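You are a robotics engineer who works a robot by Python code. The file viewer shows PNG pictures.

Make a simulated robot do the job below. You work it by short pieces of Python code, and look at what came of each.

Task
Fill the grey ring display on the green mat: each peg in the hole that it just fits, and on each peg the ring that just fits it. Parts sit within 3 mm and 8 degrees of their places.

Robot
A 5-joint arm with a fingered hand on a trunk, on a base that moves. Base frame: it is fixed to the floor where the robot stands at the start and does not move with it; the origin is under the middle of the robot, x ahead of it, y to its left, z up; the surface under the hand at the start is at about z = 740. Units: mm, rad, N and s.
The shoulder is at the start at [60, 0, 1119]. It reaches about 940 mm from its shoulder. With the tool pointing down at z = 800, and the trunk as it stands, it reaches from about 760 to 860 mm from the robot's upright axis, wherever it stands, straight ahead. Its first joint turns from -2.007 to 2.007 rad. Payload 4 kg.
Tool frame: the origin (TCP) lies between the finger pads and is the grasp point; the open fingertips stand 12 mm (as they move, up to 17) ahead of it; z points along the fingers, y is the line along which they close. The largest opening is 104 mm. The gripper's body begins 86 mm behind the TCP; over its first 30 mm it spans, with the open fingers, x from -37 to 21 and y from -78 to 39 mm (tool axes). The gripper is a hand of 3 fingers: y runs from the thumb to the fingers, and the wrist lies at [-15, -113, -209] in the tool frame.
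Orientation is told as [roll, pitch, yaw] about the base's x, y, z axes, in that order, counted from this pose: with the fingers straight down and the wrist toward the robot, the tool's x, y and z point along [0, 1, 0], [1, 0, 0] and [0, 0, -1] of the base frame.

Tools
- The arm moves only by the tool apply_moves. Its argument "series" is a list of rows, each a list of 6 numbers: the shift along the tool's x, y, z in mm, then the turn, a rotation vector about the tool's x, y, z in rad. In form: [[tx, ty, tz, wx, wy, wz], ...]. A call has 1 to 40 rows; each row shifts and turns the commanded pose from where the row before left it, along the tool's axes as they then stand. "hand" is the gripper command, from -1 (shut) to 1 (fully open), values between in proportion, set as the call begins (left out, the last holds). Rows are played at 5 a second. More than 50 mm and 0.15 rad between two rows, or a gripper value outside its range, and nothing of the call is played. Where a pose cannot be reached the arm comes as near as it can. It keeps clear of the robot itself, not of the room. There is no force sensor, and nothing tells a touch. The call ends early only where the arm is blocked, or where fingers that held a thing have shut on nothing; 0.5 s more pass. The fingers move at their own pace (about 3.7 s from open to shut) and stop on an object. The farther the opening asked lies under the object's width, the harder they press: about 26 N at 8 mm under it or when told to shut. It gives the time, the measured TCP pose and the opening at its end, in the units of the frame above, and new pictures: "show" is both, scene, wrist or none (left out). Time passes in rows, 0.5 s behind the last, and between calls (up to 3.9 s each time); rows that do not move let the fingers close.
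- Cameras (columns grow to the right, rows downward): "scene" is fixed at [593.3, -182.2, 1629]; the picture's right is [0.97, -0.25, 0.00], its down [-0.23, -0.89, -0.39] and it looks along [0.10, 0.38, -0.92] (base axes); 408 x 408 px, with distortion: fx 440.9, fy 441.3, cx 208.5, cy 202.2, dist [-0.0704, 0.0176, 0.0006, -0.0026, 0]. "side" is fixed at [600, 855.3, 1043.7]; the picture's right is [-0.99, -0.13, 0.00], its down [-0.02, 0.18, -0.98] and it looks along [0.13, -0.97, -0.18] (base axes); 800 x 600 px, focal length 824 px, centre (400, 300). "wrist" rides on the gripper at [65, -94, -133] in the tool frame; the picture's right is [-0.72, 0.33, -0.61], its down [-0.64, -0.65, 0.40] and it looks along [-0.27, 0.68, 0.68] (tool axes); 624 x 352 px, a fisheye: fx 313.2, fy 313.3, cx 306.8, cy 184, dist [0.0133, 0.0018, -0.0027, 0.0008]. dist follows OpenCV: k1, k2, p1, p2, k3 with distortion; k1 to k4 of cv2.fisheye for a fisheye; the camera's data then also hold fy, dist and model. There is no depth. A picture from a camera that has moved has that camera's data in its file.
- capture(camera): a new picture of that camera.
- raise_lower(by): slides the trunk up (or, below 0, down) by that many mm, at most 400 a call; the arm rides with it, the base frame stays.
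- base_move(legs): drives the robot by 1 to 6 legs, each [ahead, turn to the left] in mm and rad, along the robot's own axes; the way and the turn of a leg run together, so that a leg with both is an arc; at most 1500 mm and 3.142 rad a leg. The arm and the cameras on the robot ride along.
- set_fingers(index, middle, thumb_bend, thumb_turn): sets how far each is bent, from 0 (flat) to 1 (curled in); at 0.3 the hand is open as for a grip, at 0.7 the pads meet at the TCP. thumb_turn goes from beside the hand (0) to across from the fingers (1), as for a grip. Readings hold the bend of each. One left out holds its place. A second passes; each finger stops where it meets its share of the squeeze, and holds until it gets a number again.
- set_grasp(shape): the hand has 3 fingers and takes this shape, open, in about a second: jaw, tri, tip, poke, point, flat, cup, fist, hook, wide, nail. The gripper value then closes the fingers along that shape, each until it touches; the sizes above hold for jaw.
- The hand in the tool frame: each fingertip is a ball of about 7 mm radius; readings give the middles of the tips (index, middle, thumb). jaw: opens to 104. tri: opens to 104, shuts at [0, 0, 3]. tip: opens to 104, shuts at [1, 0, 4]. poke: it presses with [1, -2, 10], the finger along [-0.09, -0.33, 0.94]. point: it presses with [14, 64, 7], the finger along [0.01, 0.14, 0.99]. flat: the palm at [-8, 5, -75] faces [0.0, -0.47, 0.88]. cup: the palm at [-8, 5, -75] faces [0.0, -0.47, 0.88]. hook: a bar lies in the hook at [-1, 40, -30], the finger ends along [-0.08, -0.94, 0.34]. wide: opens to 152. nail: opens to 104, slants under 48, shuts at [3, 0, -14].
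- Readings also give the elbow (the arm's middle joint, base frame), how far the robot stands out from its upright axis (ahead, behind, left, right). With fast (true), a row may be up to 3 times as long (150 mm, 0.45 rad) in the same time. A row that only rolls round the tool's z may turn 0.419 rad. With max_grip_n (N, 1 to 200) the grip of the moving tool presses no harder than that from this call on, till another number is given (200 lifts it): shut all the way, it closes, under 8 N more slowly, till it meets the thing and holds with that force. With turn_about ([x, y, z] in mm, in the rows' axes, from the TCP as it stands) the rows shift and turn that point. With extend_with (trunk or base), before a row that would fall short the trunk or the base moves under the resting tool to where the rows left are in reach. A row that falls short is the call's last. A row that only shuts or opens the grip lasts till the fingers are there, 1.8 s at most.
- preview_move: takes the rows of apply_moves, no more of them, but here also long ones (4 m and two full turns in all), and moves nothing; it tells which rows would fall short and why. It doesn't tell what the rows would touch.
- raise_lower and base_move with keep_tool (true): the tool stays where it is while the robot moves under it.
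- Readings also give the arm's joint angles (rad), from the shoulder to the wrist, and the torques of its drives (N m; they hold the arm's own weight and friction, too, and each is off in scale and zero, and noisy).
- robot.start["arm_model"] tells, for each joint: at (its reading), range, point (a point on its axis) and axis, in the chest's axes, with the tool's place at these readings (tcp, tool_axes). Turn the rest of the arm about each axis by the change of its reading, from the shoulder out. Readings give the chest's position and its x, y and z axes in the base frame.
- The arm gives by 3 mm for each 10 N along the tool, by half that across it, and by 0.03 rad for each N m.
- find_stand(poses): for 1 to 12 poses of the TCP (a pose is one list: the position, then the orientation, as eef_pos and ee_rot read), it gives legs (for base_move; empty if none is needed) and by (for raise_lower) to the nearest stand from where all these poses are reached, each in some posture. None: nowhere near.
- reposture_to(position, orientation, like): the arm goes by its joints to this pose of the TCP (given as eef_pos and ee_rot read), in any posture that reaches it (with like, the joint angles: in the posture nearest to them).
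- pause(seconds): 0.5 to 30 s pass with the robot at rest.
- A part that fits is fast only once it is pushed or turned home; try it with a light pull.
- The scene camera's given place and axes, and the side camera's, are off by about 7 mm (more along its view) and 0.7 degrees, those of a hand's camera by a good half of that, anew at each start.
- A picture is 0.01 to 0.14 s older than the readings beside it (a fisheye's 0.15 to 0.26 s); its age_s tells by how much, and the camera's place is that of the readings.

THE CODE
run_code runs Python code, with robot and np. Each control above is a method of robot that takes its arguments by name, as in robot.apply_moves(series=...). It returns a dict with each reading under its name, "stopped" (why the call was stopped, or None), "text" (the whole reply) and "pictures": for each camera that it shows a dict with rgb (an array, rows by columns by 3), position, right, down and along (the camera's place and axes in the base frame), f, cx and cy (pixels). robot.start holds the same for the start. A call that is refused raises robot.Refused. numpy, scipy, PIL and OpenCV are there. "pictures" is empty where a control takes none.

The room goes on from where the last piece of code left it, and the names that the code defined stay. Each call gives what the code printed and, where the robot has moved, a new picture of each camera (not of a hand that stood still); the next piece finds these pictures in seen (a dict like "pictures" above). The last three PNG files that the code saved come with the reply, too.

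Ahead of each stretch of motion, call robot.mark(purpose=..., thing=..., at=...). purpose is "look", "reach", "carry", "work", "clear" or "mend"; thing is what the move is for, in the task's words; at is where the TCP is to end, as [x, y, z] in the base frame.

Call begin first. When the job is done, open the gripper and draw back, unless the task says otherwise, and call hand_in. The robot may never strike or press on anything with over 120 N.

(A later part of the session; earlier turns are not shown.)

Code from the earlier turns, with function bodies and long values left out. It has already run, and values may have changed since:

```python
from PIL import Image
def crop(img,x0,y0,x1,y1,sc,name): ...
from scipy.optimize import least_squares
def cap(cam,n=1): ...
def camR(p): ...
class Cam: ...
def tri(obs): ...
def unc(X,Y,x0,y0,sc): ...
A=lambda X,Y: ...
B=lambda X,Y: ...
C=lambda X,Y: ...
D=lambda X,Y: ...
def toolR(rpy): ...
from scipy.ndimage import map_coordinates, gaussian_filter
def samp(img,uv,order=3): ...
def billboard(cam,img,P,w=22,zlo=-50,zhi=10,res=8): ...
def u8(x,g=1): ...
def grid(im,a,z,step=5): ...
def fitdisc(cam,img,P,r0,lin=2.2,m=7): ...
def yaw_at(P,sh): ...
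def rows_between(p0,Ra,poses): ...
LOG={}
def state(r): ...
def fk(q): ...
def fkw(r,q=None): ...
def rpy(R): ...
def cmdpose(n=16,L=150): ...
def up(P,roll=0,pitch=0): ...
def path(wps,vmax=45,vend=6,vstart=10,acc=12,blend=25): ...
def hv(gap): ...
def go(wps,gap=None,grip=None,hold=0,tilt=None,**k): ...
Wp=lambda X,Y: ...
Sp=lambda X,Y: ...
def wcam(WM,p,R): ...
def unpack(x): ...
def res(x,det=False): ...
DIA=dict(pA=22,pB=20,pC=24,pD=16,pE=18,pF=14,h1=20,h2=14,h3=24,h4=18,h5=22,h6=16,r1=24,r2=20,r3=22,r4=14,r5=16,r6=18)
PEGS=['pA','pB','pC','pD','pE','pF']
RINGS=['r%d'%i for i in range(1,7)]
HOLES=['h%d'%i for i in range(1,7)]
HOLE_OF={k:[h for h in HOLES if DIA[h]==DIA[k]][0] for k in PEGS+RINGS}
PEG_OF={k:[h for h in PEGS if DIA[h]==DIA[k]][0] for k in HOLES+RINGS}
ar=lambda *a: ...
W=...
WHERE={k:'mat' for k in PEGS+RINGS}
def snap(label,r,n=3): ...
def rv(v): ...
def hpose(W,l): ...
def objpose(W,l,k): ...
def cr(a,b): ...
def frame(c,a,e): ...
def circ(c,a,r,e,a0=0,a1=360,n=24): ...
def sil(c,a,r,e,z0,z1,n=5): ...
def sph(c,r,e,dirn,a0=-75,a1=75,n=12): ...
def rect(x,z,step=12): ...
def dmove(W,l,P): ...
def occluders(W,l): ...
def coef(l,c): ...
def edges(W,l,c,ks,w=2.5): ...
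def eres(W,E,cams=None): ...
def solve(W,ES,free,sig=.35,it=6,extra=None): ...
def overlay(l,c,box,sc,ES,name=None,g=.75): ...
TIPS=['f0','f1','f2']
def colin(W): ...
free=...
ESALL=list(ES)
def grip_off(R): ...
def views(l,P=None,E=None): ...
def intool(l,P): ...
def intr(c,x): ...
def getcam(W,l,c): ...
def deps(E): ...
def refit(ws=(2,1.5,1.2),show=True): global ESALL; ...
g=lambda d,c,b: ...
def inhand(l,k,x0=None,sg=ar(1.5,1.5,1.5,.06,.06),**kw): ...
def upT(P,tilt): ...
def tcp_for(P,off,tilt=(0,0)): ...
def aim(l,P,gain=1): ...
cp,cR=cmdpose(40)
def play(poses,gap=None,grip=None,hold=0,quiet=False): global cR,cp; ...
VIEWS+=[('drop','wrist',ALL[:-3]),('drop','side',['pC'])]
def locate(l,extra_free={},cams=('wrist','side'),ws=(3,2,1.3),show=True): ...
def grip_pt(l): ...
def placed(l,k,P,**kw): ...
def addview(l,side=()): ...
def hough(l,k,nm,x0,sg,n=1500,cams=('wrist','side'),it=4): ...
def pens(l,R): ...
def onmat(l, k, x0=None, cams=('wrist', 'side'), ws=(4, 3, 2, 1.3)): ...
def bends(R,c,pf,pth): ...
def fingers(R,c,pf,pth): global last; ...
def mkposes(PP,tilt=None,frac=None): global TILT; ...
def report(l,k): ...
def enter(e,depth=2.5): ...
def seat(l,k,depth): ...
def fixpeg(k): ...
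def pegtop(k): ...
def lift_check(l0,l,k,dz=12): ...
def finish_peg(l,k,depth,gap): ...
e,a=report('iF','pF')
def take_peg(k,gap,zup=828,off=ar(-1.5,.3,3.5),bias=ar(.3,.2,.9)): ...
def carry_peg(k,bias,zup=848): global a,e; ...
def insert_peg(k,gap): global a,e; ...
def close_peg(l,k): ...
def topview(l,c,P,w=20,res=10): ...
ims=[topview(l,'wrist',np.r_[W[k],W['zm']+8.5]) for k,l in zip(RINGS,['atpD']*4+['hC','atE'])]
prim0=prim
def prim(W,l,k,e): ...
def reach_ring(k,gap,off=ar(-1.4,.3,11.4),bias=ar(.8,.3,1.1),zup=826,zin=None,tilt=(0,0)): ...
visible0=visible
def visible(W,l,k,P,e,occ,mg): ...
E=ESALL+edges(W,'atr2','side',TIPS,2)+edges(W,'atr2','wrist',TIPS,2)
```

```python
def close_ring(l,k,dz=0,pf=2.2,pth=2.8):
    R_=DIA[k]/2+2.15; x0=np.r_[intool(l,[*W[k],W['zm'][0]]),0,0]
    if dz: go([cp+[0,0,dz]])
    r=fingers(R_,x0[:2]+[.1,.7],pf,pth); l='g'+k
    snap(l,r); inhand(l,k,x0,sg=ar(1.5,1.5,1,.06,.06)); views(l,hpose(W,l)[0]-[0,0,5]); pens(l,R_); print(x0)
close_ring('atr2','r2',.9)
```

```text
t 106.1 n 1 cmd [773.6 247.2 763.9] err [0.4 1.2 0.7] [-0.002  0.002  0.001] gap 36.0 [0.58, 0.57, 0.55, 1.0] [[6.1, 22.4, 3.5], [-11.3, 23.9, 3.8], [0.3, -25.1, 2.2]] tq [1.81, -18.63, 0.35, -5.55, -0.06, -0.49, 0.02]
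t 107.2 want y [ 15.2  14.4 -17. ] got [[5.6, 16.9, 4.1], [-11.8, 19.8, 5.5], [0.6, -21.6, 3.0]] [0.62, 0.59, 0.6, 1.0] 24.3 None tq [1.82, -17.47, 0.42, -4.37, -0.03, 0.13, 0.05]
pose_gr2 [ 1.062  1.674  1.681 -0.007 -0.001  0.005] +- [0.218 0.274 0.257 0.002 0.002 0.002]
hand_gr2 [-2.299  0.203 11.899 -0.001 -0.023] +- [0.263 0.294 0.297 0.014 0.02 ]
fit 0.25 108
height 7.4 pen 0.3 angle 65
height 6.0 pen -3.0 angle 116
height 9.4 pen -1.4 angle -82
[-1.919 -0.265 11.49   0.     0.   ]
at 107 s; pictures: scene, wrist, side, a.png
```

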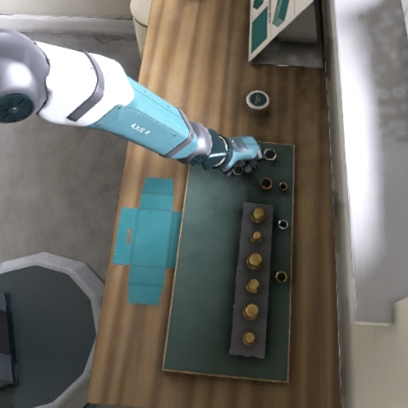

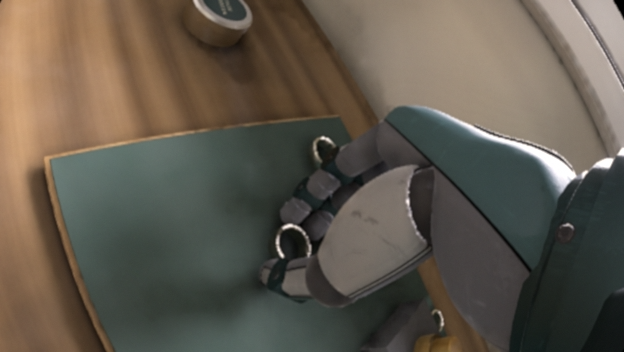

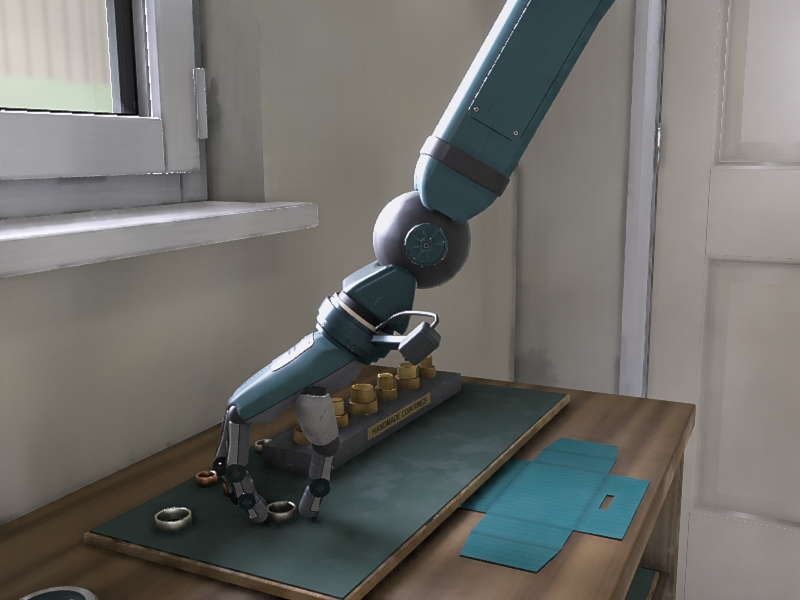

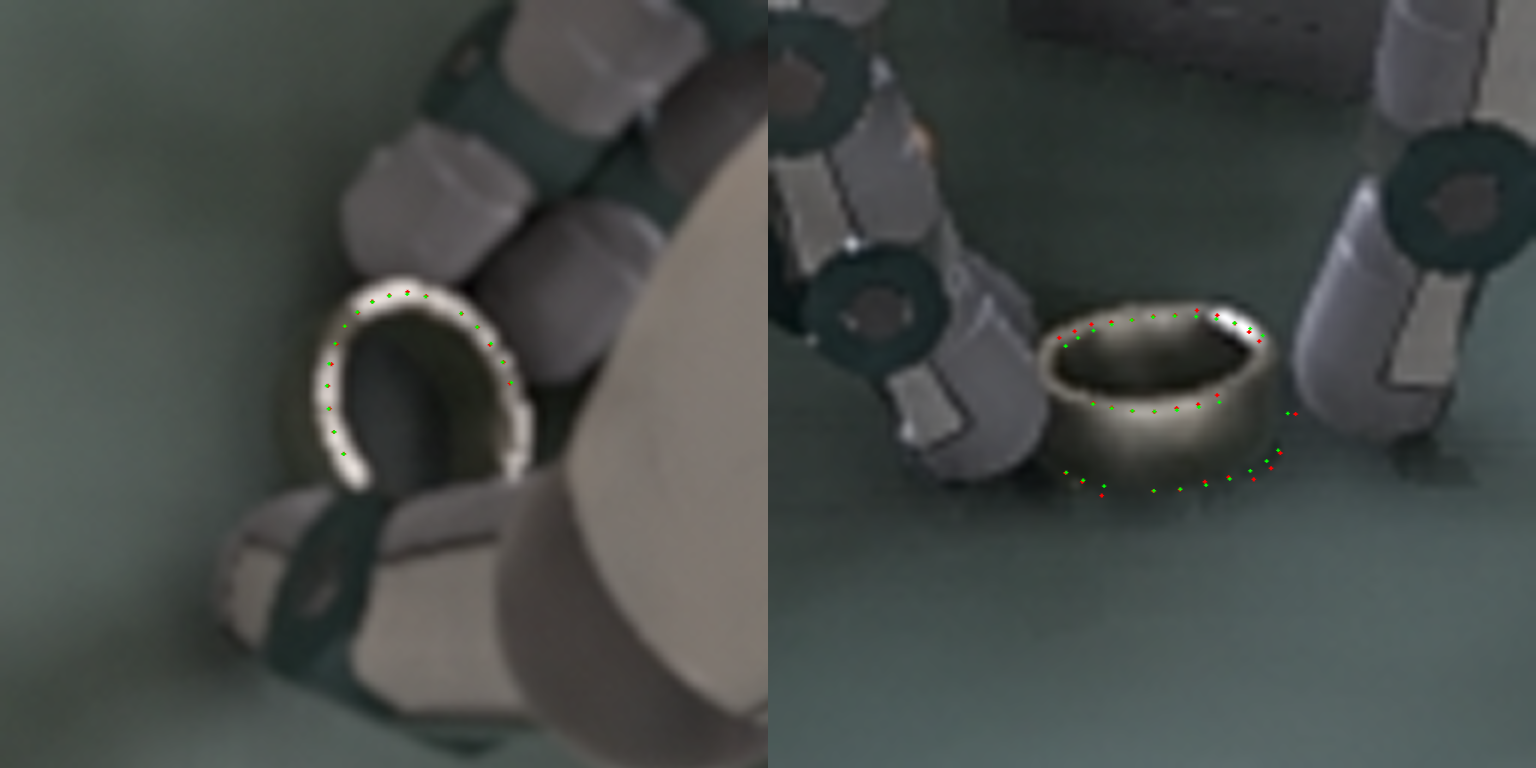

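```python
def world_shift(W,x,c=ar(770,130)):
    W2=dict(W); R=rv([0,0,x[2]])[:2,:2]
    for k in RINGS+HOLES+['disp','mat']+[v for v in WHERE.values() if v.startswith('w_')]:
        v=W[k].copy(); v[:2]=R@(v[:2]-c)+c+x[:2]
        if k in('disp','mat'): v[2]+=x[2]
        W2[k]=v
    return W2
def track_mat(l,x0=np.zeros(3),ws=(2,1.5,1.2),apply=None):
    x=np.array(x0,float); ks=[k for k in PEGS+RINGS if not LOG[l]['where'][k].startswith('hand')]+['disp','mat']
    for w in ws:
        W2=world_shift(W,x); E=edges(W2,l,'side',ks,w)+edges(W2,l,'scene',ks,min(w,1.3))
        o=least_squares(lambda x:np.concatenate([eres(world_shift(W,x),e)*e['w'] for e in E]),x,loss='cauchy',f_scale=.4,x_scale=[1,1,.005]); x=o.x
    print('mat shift',x[:2],np.degrees(x[2]).round(3),'deg; fit',np.median(abs(o.fun)).round(2)); return x,E
print(track_mat('relpB')[0]); print(track_mat('atr2')[0])
xm,E=track_mat('gr2',ar(-1.4,-1.3,-.014),ws=(3,2,1.5,1.2))
Wold=dict(W); W.update(world_shift(W,xm)); overlay('gr2','side',(80,340,580,600),3,E,'b.png'); overlay('gr2','scene',(150,125,310,390),5,E,'c.png');
```

```text
mat shift [0.147 0.094] -0.035 deg; fit 0.1
[ 0.147  0.094 -0.001]
mat shift [ 0.261 -0.267] -0.254 deg; fit 0.17
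[ 0.261 -0.267 -0.004]
mat shift [ 1.087 -0.617] -0.816 deg; fit 0.11
at 107 s; pictures: b.png, c.png
```

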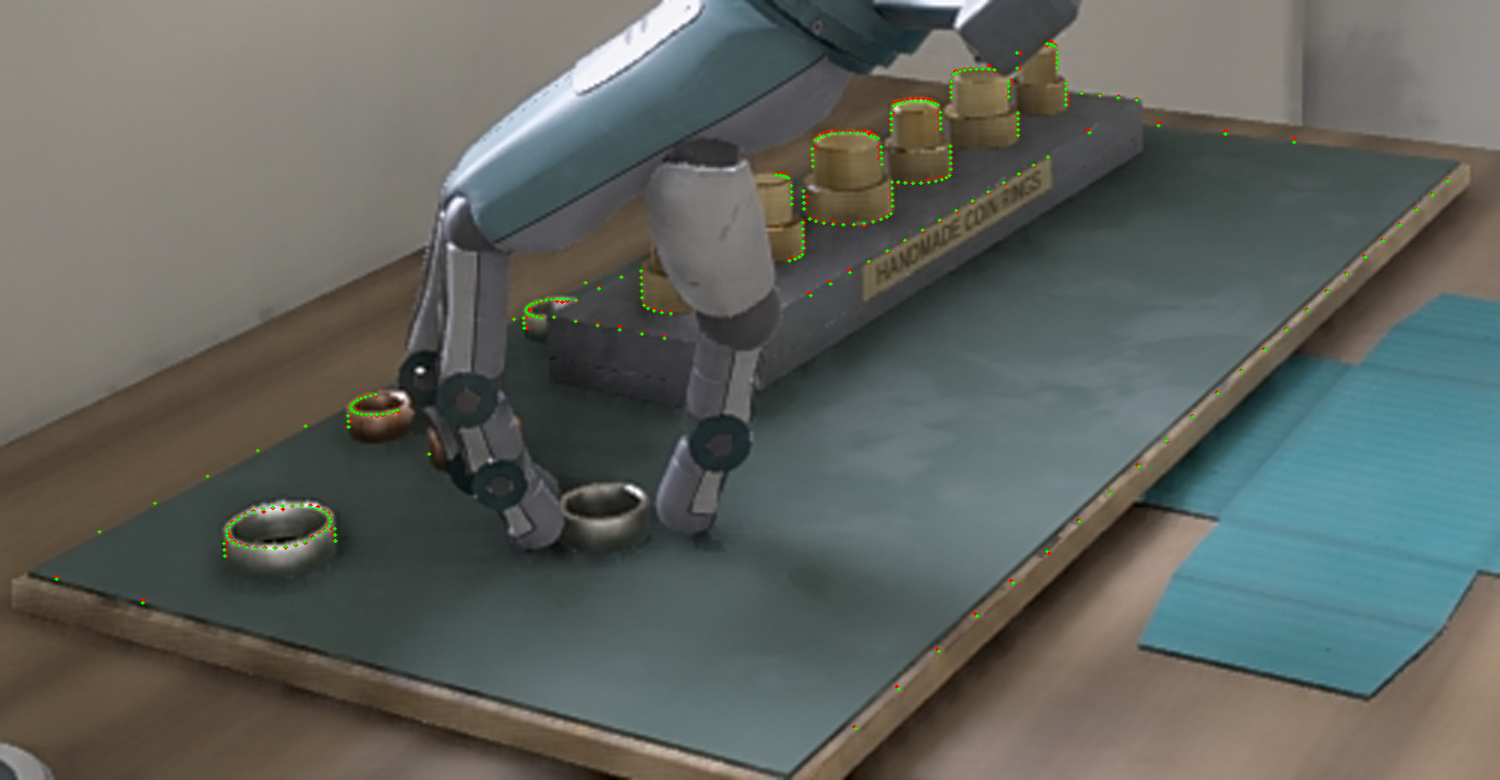

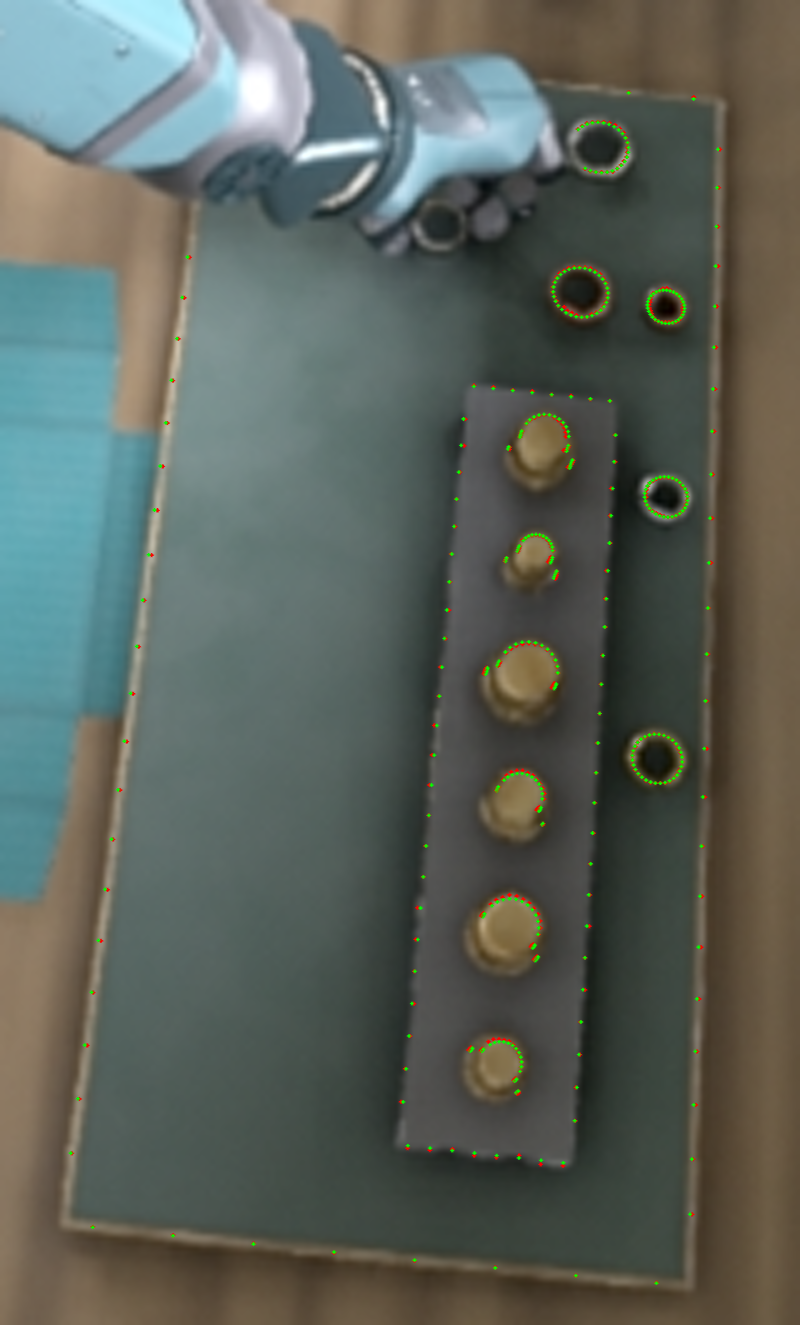

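```python
VIEWS=[]
r=go([cp+[0,0,2.0]],vmax=.7,vstart=.7,vend=.7,hold=4)
snap('gr2',r); x0=W['hand_gr2'].copy(); LOG['gr2']['where']['r2']='hand_gr2'
xm,E=track_mat('gr2'); 
if abs(xm[2])>.0012 or np.hypot(*xm[:2])>.3: W.update(world_shift(W,xm))
inhand('gr2','r2',x0+ar(0,0,.7,0,0),sg=ar(1.5,1.5,1,.06,.06)); views('gr2',hpose(W,'gr2')[0]-[0,0,5]); pens('gr2',12.15); print(hpose(W,'gr2')[0][2]-W['zm'])
```

```text
t 108.7 n 7 cmd [773.6 247.2 765.9] err [ 1.  -0.  -0.7] [-0.002 -0.002  0.004] gap 21.2 [0.62, 0.61, 0.64, 1.0] [[5.6, 16.9, 4.1], [-10.8, 17.4, 5.8], [0.8, -18.7, 3.9]] tq [1.13, -20.14, 0.66, -5.95, -0.05, -0.31, 0.03]
mat shift [-0.135 -0.114] -0.014 deg; fit 0.15
pose_gr2 [ 2.08  -0.273 -0.023 -0.004  0.     0.   ] +- [0.222 0.285 0.27  0.002 0.002 0.002]
hand_gr2 [-2.797  0.635 12.647  0.007 -0.021] +- [0.268 0.32  0.306 0.017 0.022]
fit 0.22 115
height 8.3 pen 0.5 angle 63
height 6.4 pen 0.2 angle 115
height 9.2 pen 0.9 angle -80
[13.238]
at 109 s; pictures: scene, wrist, side, a.png
```

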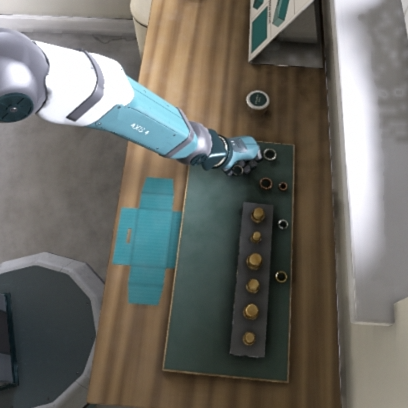

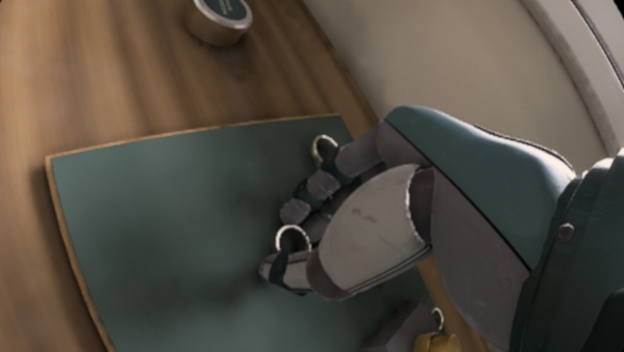

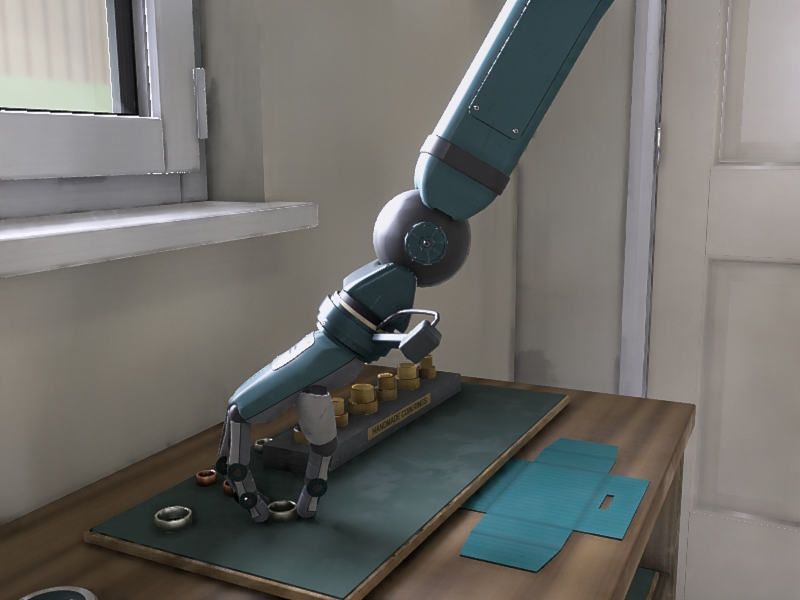

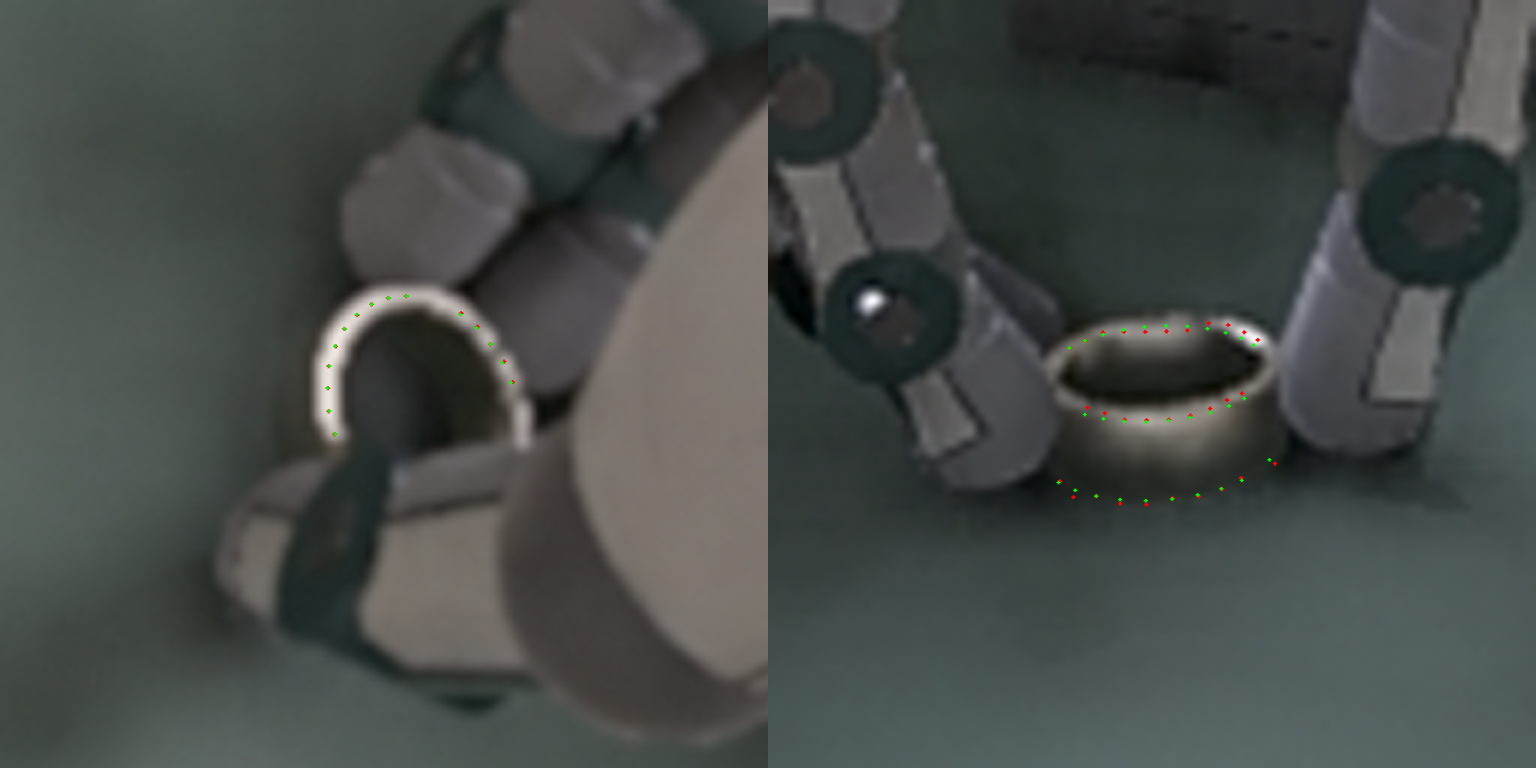

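```python
robot.mark(purpose='carry',thing='20 mm ring',at=[783,124,815])
r=go([cp+[0,0,10]],vmax=4,vstart=1,acc=1,vend=4,hold=3)
snap('lr2',r); inhand('lr2','r2',W['hand_gr2'],sg=ar(1.5,1.5,1.5,.08,.08)); views('lr2',hpose(W,'lr2')[0]-[0,0,5]); pens('lr2',12.15)
```

```text
t 110.2 n 7 cmd [773.6 247.2 775.9] err [ 1.   0.6 -0.3] [-0.002  0.     0.004] gap 21.2 [0.62, 0.61, 0.64, 1.0] [[5.6, 16.9, 4.1], [-11.9, 16.2, 7.0], [0.8, -18.7, 3.9]] tq [1.09, -20.4, 0.25, -6.12, -0.02, -0.68, 0.1]
pose_lr2 [ 1.803 -0.034 -0.096 -0.003  0.     0.001] +- [0.214 0.281 0.274 0.002 0.002 0.002]
hand_lr2 [-2.262 -0.641 13.398 -0.035 -0.033] +- [0.413 0.358 0.407 0.028 0.025]
fit 0.26 105
height 8.4 pen -0.7 angle 65
height 6.2 pen -0.5 angle 119
height 10.0 pen 2.3 angle -79
at 110 s; pictures: scene, wrist, side, a.png
```

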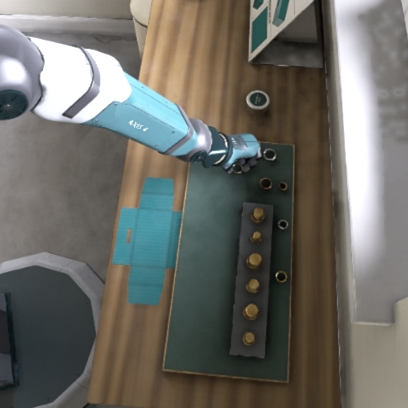

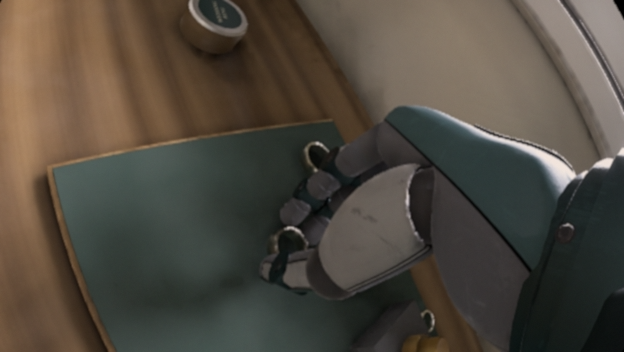

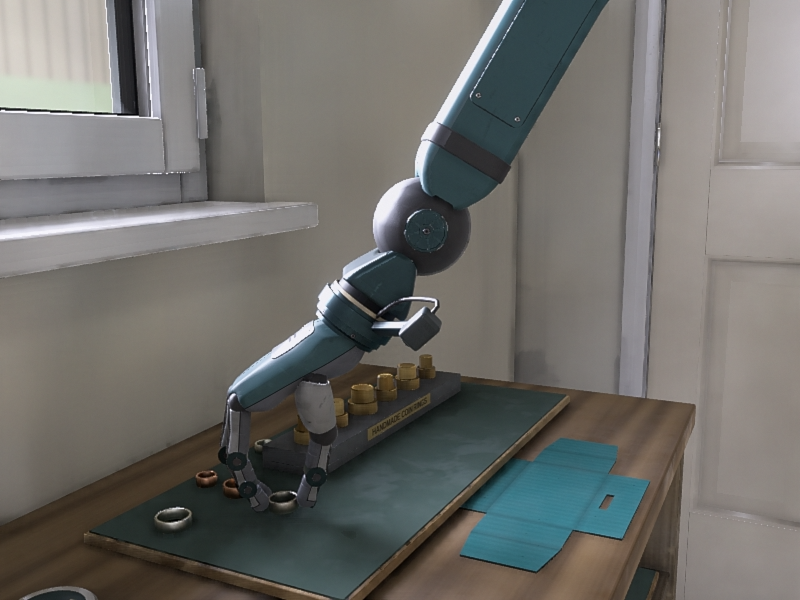

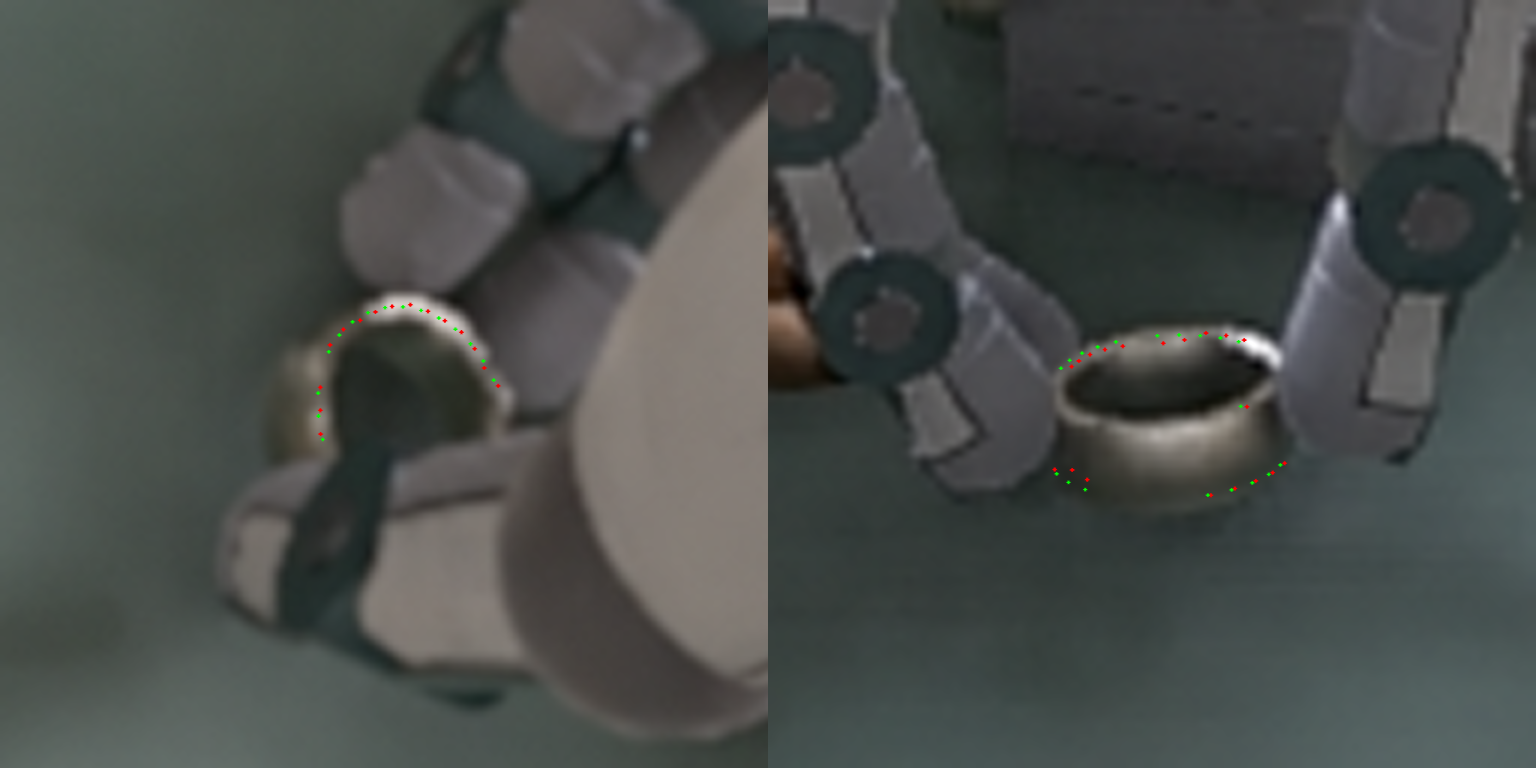

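```python
W['rh']=ar(8.7,8.7,.4); Wold['rh']=W['rh'].copy()
RT=np.r_[np.zeros(40),-np.ones(16),np.ones(14),2*np.ones(14),2*np.ones(6)]   # 0 ridge, +-1 signed (outward), 2 any
def prim(W,l,k,e):
    if k in RINGS:
        c,a=objpose(W,l,k); r=DIA[k]/2; h=W['rh']
        L=[circ(c+a*W['hr'][0],a,r+W['ring'][0],e,n=40),circ(c+a*h[0],a,r+1.85,e,95,265,16),circ(c+a*h[1],a,r+.45,e,-80,80,14),circ(c+a*h[2],a,r+1.85,e,-75,75,14),sil(c,a,r+W['ring'][1],e,3,7,3)]
        return np.vstack([q[0] for q in L]),np.vstack([q[1] for q in L])
    return prim0(W,l,k,e)
deps1=deps
def deps(E): return deps1(E)|({'rh'} if E['k'] in RINGS else set())
edges0=edges
def edges(W,l,c,ks,w=2.5):
    out=edges0(W,l,c,[k for k in ks if k not in RINGS],w)
    cam=getcam(W,l,c); occ=occluders(W,l); co=coef(l,c); H_,W_=co[0].shape
    for k in ks:
        if k not in RINGS or LOG[l]['where'][k]=='gone': continue
        P,T=prim(W,l,k,cam.t); u=cam.proj(P); t=cam.proj(P+T*.05)-u; t/=np.linalg.norm(t,axis=1,keepdims=True); n=np.stack([t[:,1],-t[:,0]],-1)
        n*=np.sign(((u-u[:40].mean(0))*n).sum(1))[:,None]
        ok=visible0(W,l,k,P,cam.t,occ,-.6 if LOG[l]['where'][k].startswith('hand') else .6)&(u[:,0]>4)&(u[:,0]<W_-5)&(u[:,1]>4)&(u[:,1]<H_-5)&(((P-cam.t)@cam.R)[:,2]>0)
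        ok&=(RT!=0) if c=='side' else (RT==0)
        if not ok.any(): continue
        ss=np.arange(-w-2,w+2.01,.1); q=u[:,None]+n[:,None]*ss[None,:,None]
        pr=np.stack([map_coordinates(cc,[q[...,1],q[...,0]],order=3,prefilter=False,mode='nearest') for cc in co],-1)
        g=np.gradient(pr,.1,axis=1); m=pr.mean(-1); G=np.sqrt((g**2).sum(-1)+9*(g[...,0]-g[...,2])**2)
        G=np.where((RT==0)[:,None],m-.5*(np.roll(m,18,1)+np.roll(m,-18,1)),G); G=np.where((abs(RT)==1)[:,None],g.mean(-1)*RT[:,None]*1.7,G)
        pk=(G>=np.roll(G,1,1))&(G>=np.roll(G,-1,1))&(abs(ss)<=w); sc_=np.where(pk,G*np.exp(-.5*(ss/w)**2),0); j=sc_.argmax(1); i=np.arange(len(P))
        st=sc_[i,j]/(pr.mean((1,2))+.02); ok&=st>.10
        if ok.any(): out.append(dict(l=l,c=c,k=k,ok=ok,u=(u+n*ss[j][:,None])[ok],n=n[ok],w=(np.clip(st/.4,.3,1)*(.5 if c=='scene' else .9))[ok]))
    return out
for w in (2,1.3):
    E=sum([edges(Wold,l,'side',RINGS[:4],w) for l in('relpB',)],[])+sum([edges(Wold,l,'wrist',RINGS[:4],w) for l in('relpB','atpD','drop','atC','hF')],[])
    fr={'rh':(None,1),'hr':(None,1),'ring':(None,.1)}; fr.update({k:(None,1) for k in RINGS[:4]})
    print(solve(Wold,E,fr)[1:],Wold['rh'],Wold['hr'],Wold['ring'],[Wold[k] for k in RINGS[:4]])
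for k in('rh','hr','ring'): W[k]=Wold[k].copy()
# test: free fits of the flat rings
for k in RINGS[:4]:
    Wt=dict(Wold); Wt['w_t']=np.r_[Wold[k],Wold['zm'],0,0]+ar(.5,-.5,.3,.03,-.03); LOG['relpB']['where'][k]='w_t'
    for w in (2.5,1.8,1.3):
        E=edges(Wt,'relpB','side',[k],w)+edges(Wt,'relpB','wrist',[k],w); solve(Wt,E,{'w_t':(None,ar(2,2,2,.2,.2))})
    print(k,Wt['w_t']-np.r_[Wold[k],Wold['zm'],0,0]); LOG['relpB']['where'][k]='mat'
RS=ar(1.5,1.5,1.5,.15,.15)
def rviews(l): views(l,hpose(W,l)[0]-[0,0,10])
inhand('lr2','r2',W['hand_lr2'],sg=RS); rviews('lr2'); pens('lr2',12.15)
```

```text
(np.float64(0.1728229343085596), 925) [ 9.032  8.75  -0.216] [8.391] [1.127 1.993] [array([856.173, 267.661]), array([775.077, 246.207]), array([826.15 , 199.257]), array([861.023, 183.773])]
(np.float64(0.1944338542124694), 923) [ 9.049  8.758 -0.253] [8.408] [1.126 1.891] [array([856.161, 267.654]), array([775.063, 246.202]), array([826.141, 199.258]), array([861.014, 183.769])]
r1 [ 0.076 -0.054 -0.03  -0.007  0.004]
r2 [ 0.022  0.052 -0.016 -0.    -0.004]
r3 [ 0.033  0.098 -0.001 -0.001  0.001]
r4 [ 0.326 -0.047 -0.012 -0.033  0.003]
pose_lr2 [ 1.834 -0.093 -0.481 -0.005 -0.001 -0.   ] +- [0.152 0.172 0.194 0.001 0.002 0.001]
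hand_lr2 [-2.738 -0.562 13.584  0.004  0.005] +- [0.169 0.193 0.237 0.008 0.01 ]
fit 0.21 149
height 9.6 pen -0.3 angle 65
height 6.6 pen -0.1 angle 119
height 9.6 pen 1.8 angle -79
at 110 s; pictures: a.png
```

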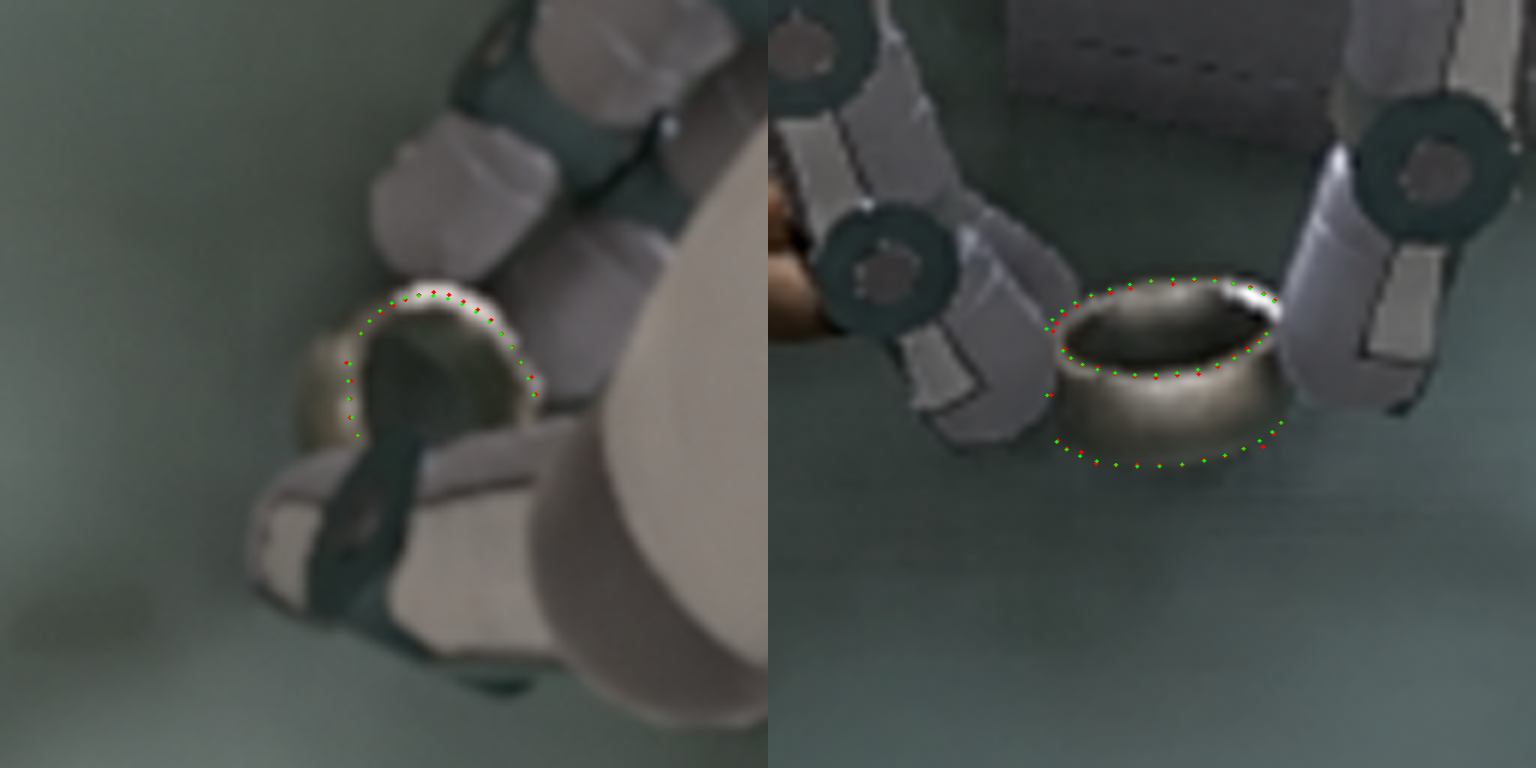

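```python
p2,R2=cmdpose(); print('cmd check',p2-cp,rpy(R2)-rpy(cR))
def ringfit(l,k,x0,**kw):
    """ring in the hand, with its peg measured in the same pictures"""
    nm='hand_'+l; W[nm]=np.array(x0,float); LOG[l]['where'][k]=nm; WHERE[k]=nm; pk='w_'+PEG_OF[k]
    return locate(l,{nm:(np.array(x0,float),RS),pk:(W[pk].copy(),ar(.25,.25,.1,1e-5,1e-5))},**kw)
def carry_ring(k,bias,zup=830,hov=3):
    global e,a
    T,tilt=aim('l'+k,pegtop(PEG_OF[k])+[0,0,hov],gain=.8); T=T+W['pose_l'+k][:3]-bias
    r=go([[cp[0],cp[1],zup],[T[0],T[1],zup],T],tilt=tilt,hold=3,vstart=5,vmax=28,acc=4,vend=3,blend=12)
    if not r['stopped']:
        snap('h'+k,r); ringfit('h'+k,k,W['hand_l'+k]); rviews('h'+k); e,a=report('h'+k,k)
carry_ring('r2',ar(.8,.3,.5))
```

```text
cmd check [ 0.082  0.65  -0.205] [-0.001  0.001  0.002]
t 113.3 n 15 cmd [783.3 124.4 816.7] err [-0.8  1.3  0.3] [-0.     0.003  0.   ] gap 21.2 [0.62, 0.61, 0.65, 1.0] [[5.6, 16.9, 4.1], [-11.9, 16.2, 7.0], [0.8, -18.7, 3.9]] tq [0.93, -20.22, 0.62, -6.82, -0.1, -0.67, 0.05]
pose_hr2 [ 0.561  0.393  1.708 -0.     0.001  0.   ] +- [0.071 0.08  0.084 0.001 0.001 0.001]
hand_hr2 [-3.032 -0.306 14.35  -0.006  0.015] +- [0.15  0.142 0.133 0.009 0.012]
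w_pB [783.38  122.093 760.682  -0.      0.   ] +- [0.072 0.098 0.078 0.    0.   ]
fit 0.16 342
>> underside minus mouth [ 0.17 -0.26  3.39] axis [ 0.012 -0.01 ]
at 113 s; pictures: scene, wrist, side, a.png
```

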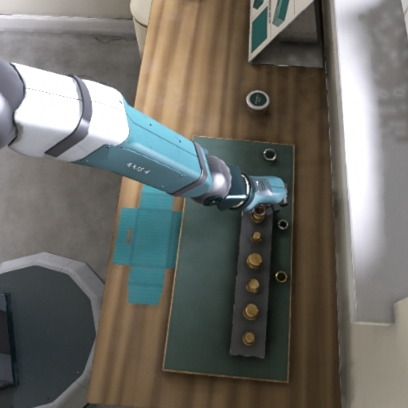

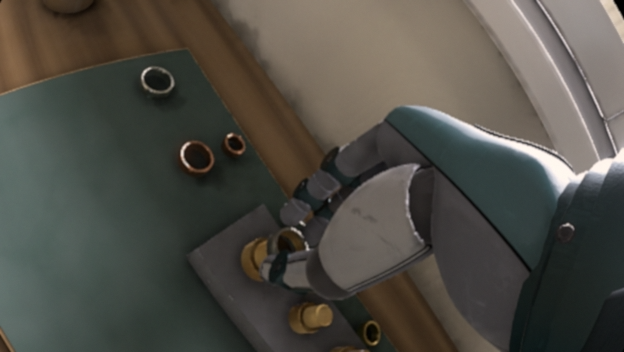

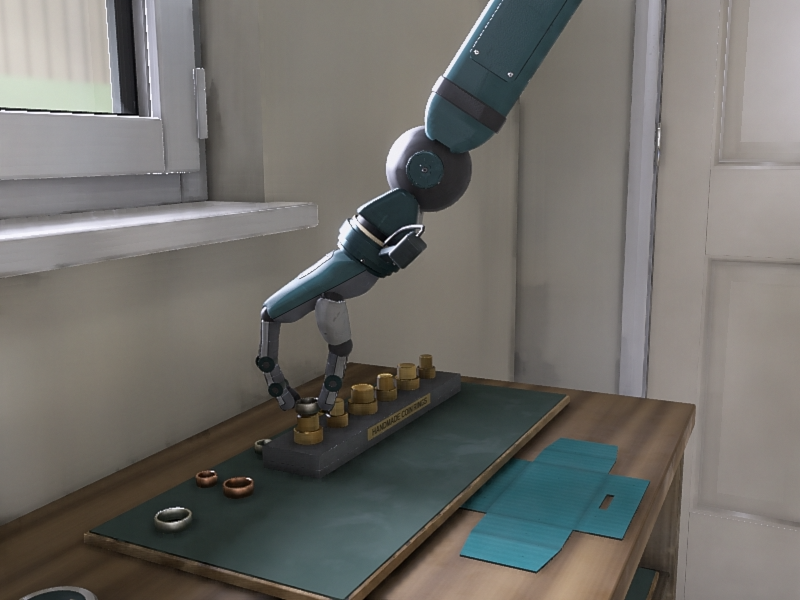

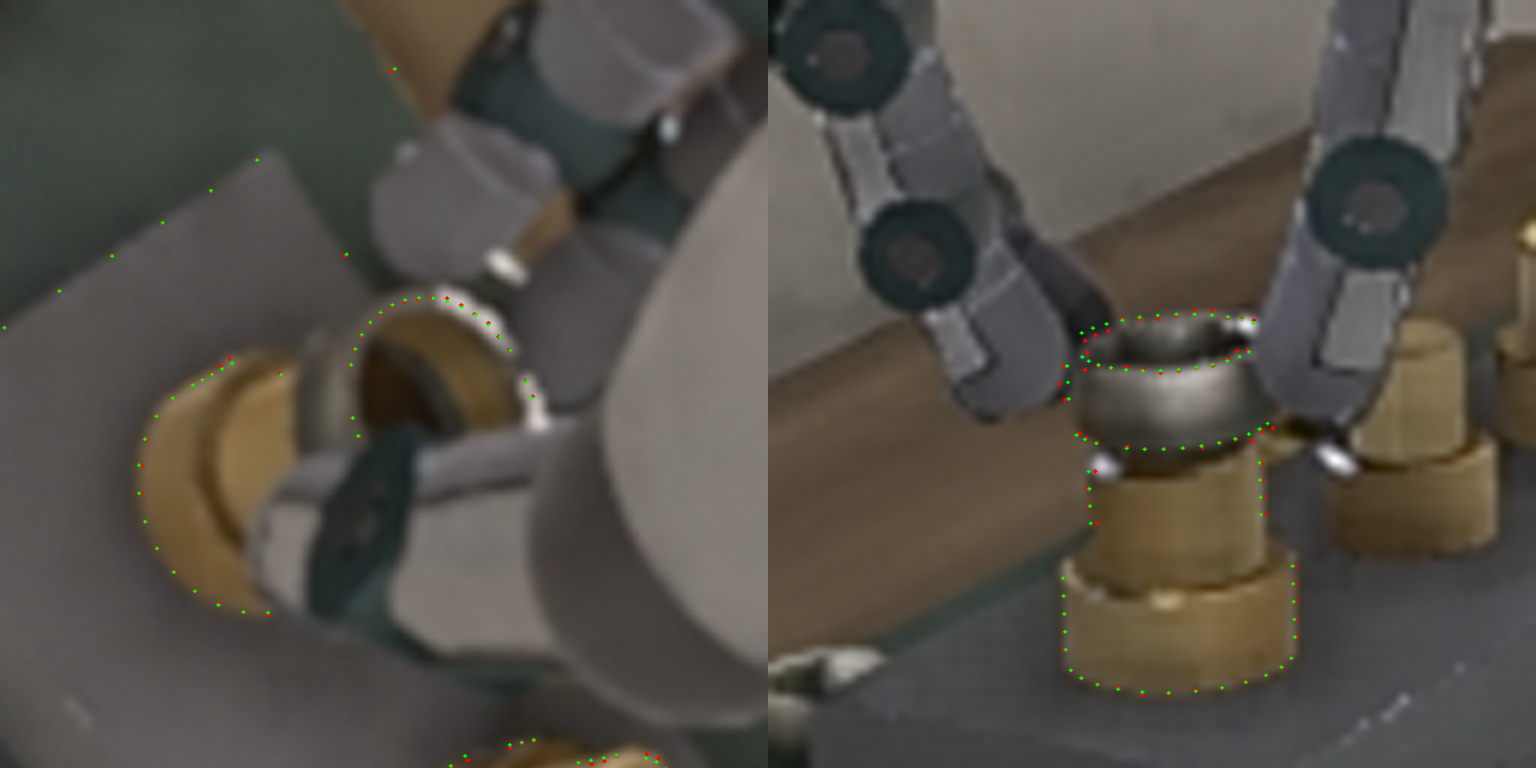

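```python
def enter_ring(k,gain=.7,depth=2.8):
    global e,a
    robot.mark(purpose='work',thing='%d mm ring onto its peg'%DIA[k],at=[float(v) for v in (cp-e-[0,0,11]).round()])
    e=e.copy(); e[:2]*=gain
    r=enter(e,depth); snap('i'+k,r); ringfit('i'+k,k,W['hand_h'+k]); rviews('i'+k); e,a=report('i'+k,k)
enter_ring('r2')
```

```text
t 115.2 n 9 cmd [783.2 124.6 810.5] err [ 0.8 -0.4 -0.7] [-0.002  0.003 -0.   ] gap 21.2 [0.62, 0.61, 0.65, 1.0] [[5.6, 16.9, 4.1], [-11.9, 16.2, 7.0], [0.8, -18.7, 3.9]] tq [1.2, -20.83, -0.03, -6.53, -0.09, -0.63, 0.06]
pose_ir2 [ 0.866 -0.402  1.325 -0.     0.002  0.   ] +- [0.067 0.078 0.084 0.001 0.001 0.001]
hand_ir2 [-3.231 -0.501 14.33  -0.009  0.049] +- [0.155 0.15  0.133 0.009 0.011]
w_pB [783.226 122.112 760.658  -0.      0.   ] +- [0.076 0.102 0.08  0.    0.   ]
fit 0.2 327
>> underside minus mouth [ 0.3  -1.1  -3.14] axis [ 0.046 -0.012]
at 115 s; pictures: scene, wrist, side, a.png
```

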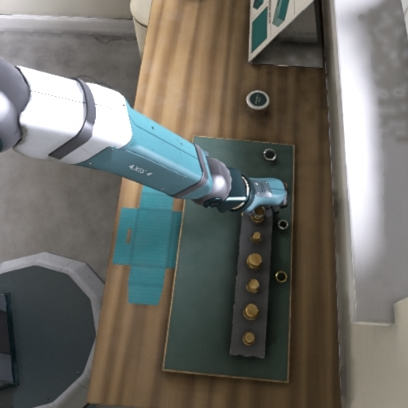

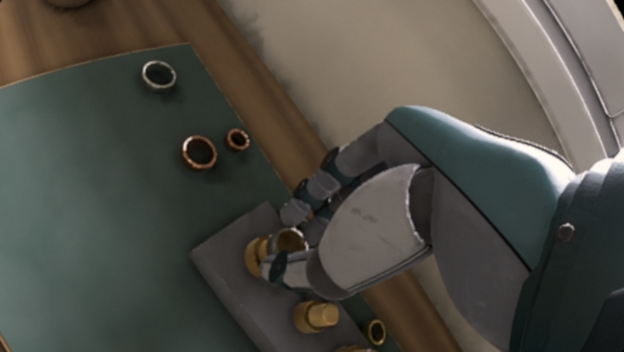

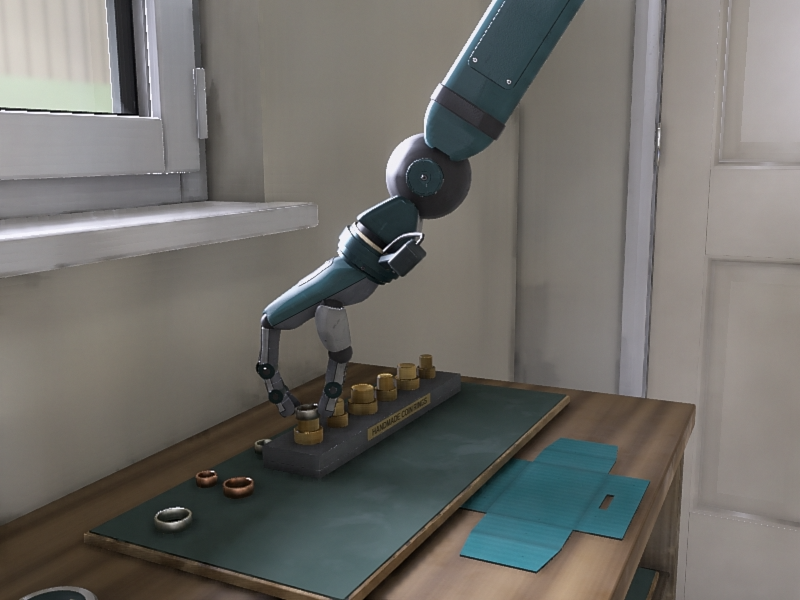

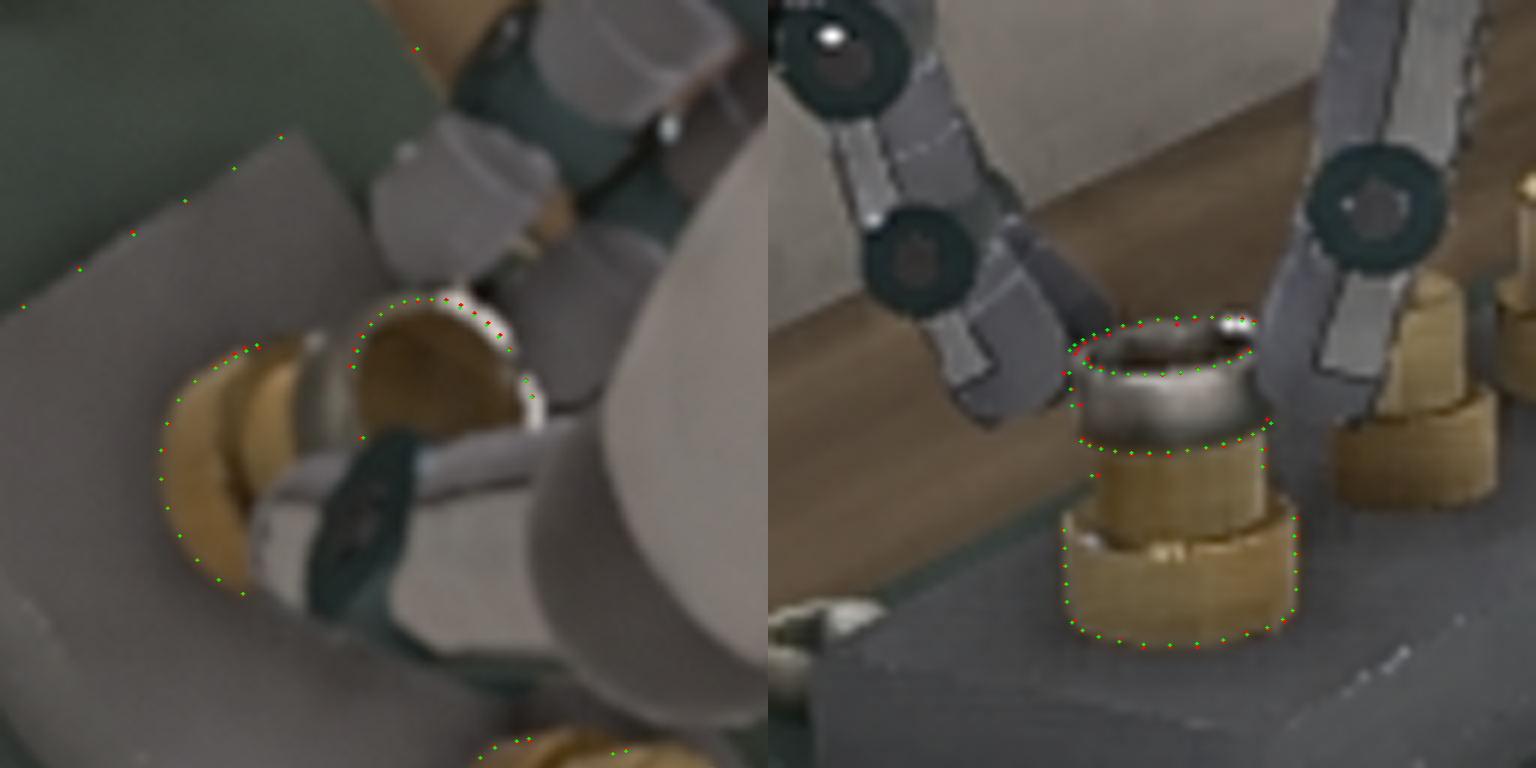

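```python
def finish_ring(k,gap,depth=11.5,gain=.5):
    g=e[:2]+a[:2]*5; d=np.r_[-g*gain,-depth-e[2]]; p0=cp.copy(); n=max(3,int(np.ceil(-d[2]/2)))
    r=play(mkposes([p0+d*ar(min(1,2*t),min(1,2*t),t) for t in np.arange(1,n+1)/n]))
    robot.mark(purpose='clear',thing='%d mm ring'%DIA[k],at=[float(v) for v in (cp+[0,0,25]).round()])
    lo='rel'+k; r=play([],gap=gap,hold=3); snap(lo,r); placed(lo,k,pegtop(PEG_OF[k])-[0,0,14]); rviews(lo)
finish_ring('r2',33)
```

```text
t 116.4 n 5 cmd [782.9 125.2 802.2] err [-0.1  1.6 -0.8] [-0.     0.003 -0.001] gap 21.2 [0.62, 0.61, 0.65, 1.0] [[5.6, 16.9, 4.1], [-11.9, 16.2, 7.0], [0.8, -18.7, 3.9]] tq [1.35, -19.94, 0.05, -7.45, -0.05, -0.69, 0.08]
t 118.0 n 3 cmd [782.9 125.2 802.2] err [-0.1  1.6 -0.7] [-0.     0.003 -0.001] gap 30.6 [0.57, 0.57, 0.59, 1.0] [[6.1, 24.0, 4.1], [-11.3, 23.9, 4.8], [-0.6, -25.2, 4.1]] tq [1.01, -20.06, 0.01, -6.88, -0.06, -0.67, 0.1]
pose_relr2 [ 1.549  0.059  1.769  0.001  0.    -0.   ] +- [0.061 0.059 0.081 0.001 0.001 0.001]
w_r2 [782.936 122.4   786.526  -0.037   0.001] +- [0.182 0.436 0.223 0.014 0.017]
fit 0.19 287
offset from place [-0.29   0.288 -0.132]
at 118 s; pictures: scene, wrist, side, a.png
```

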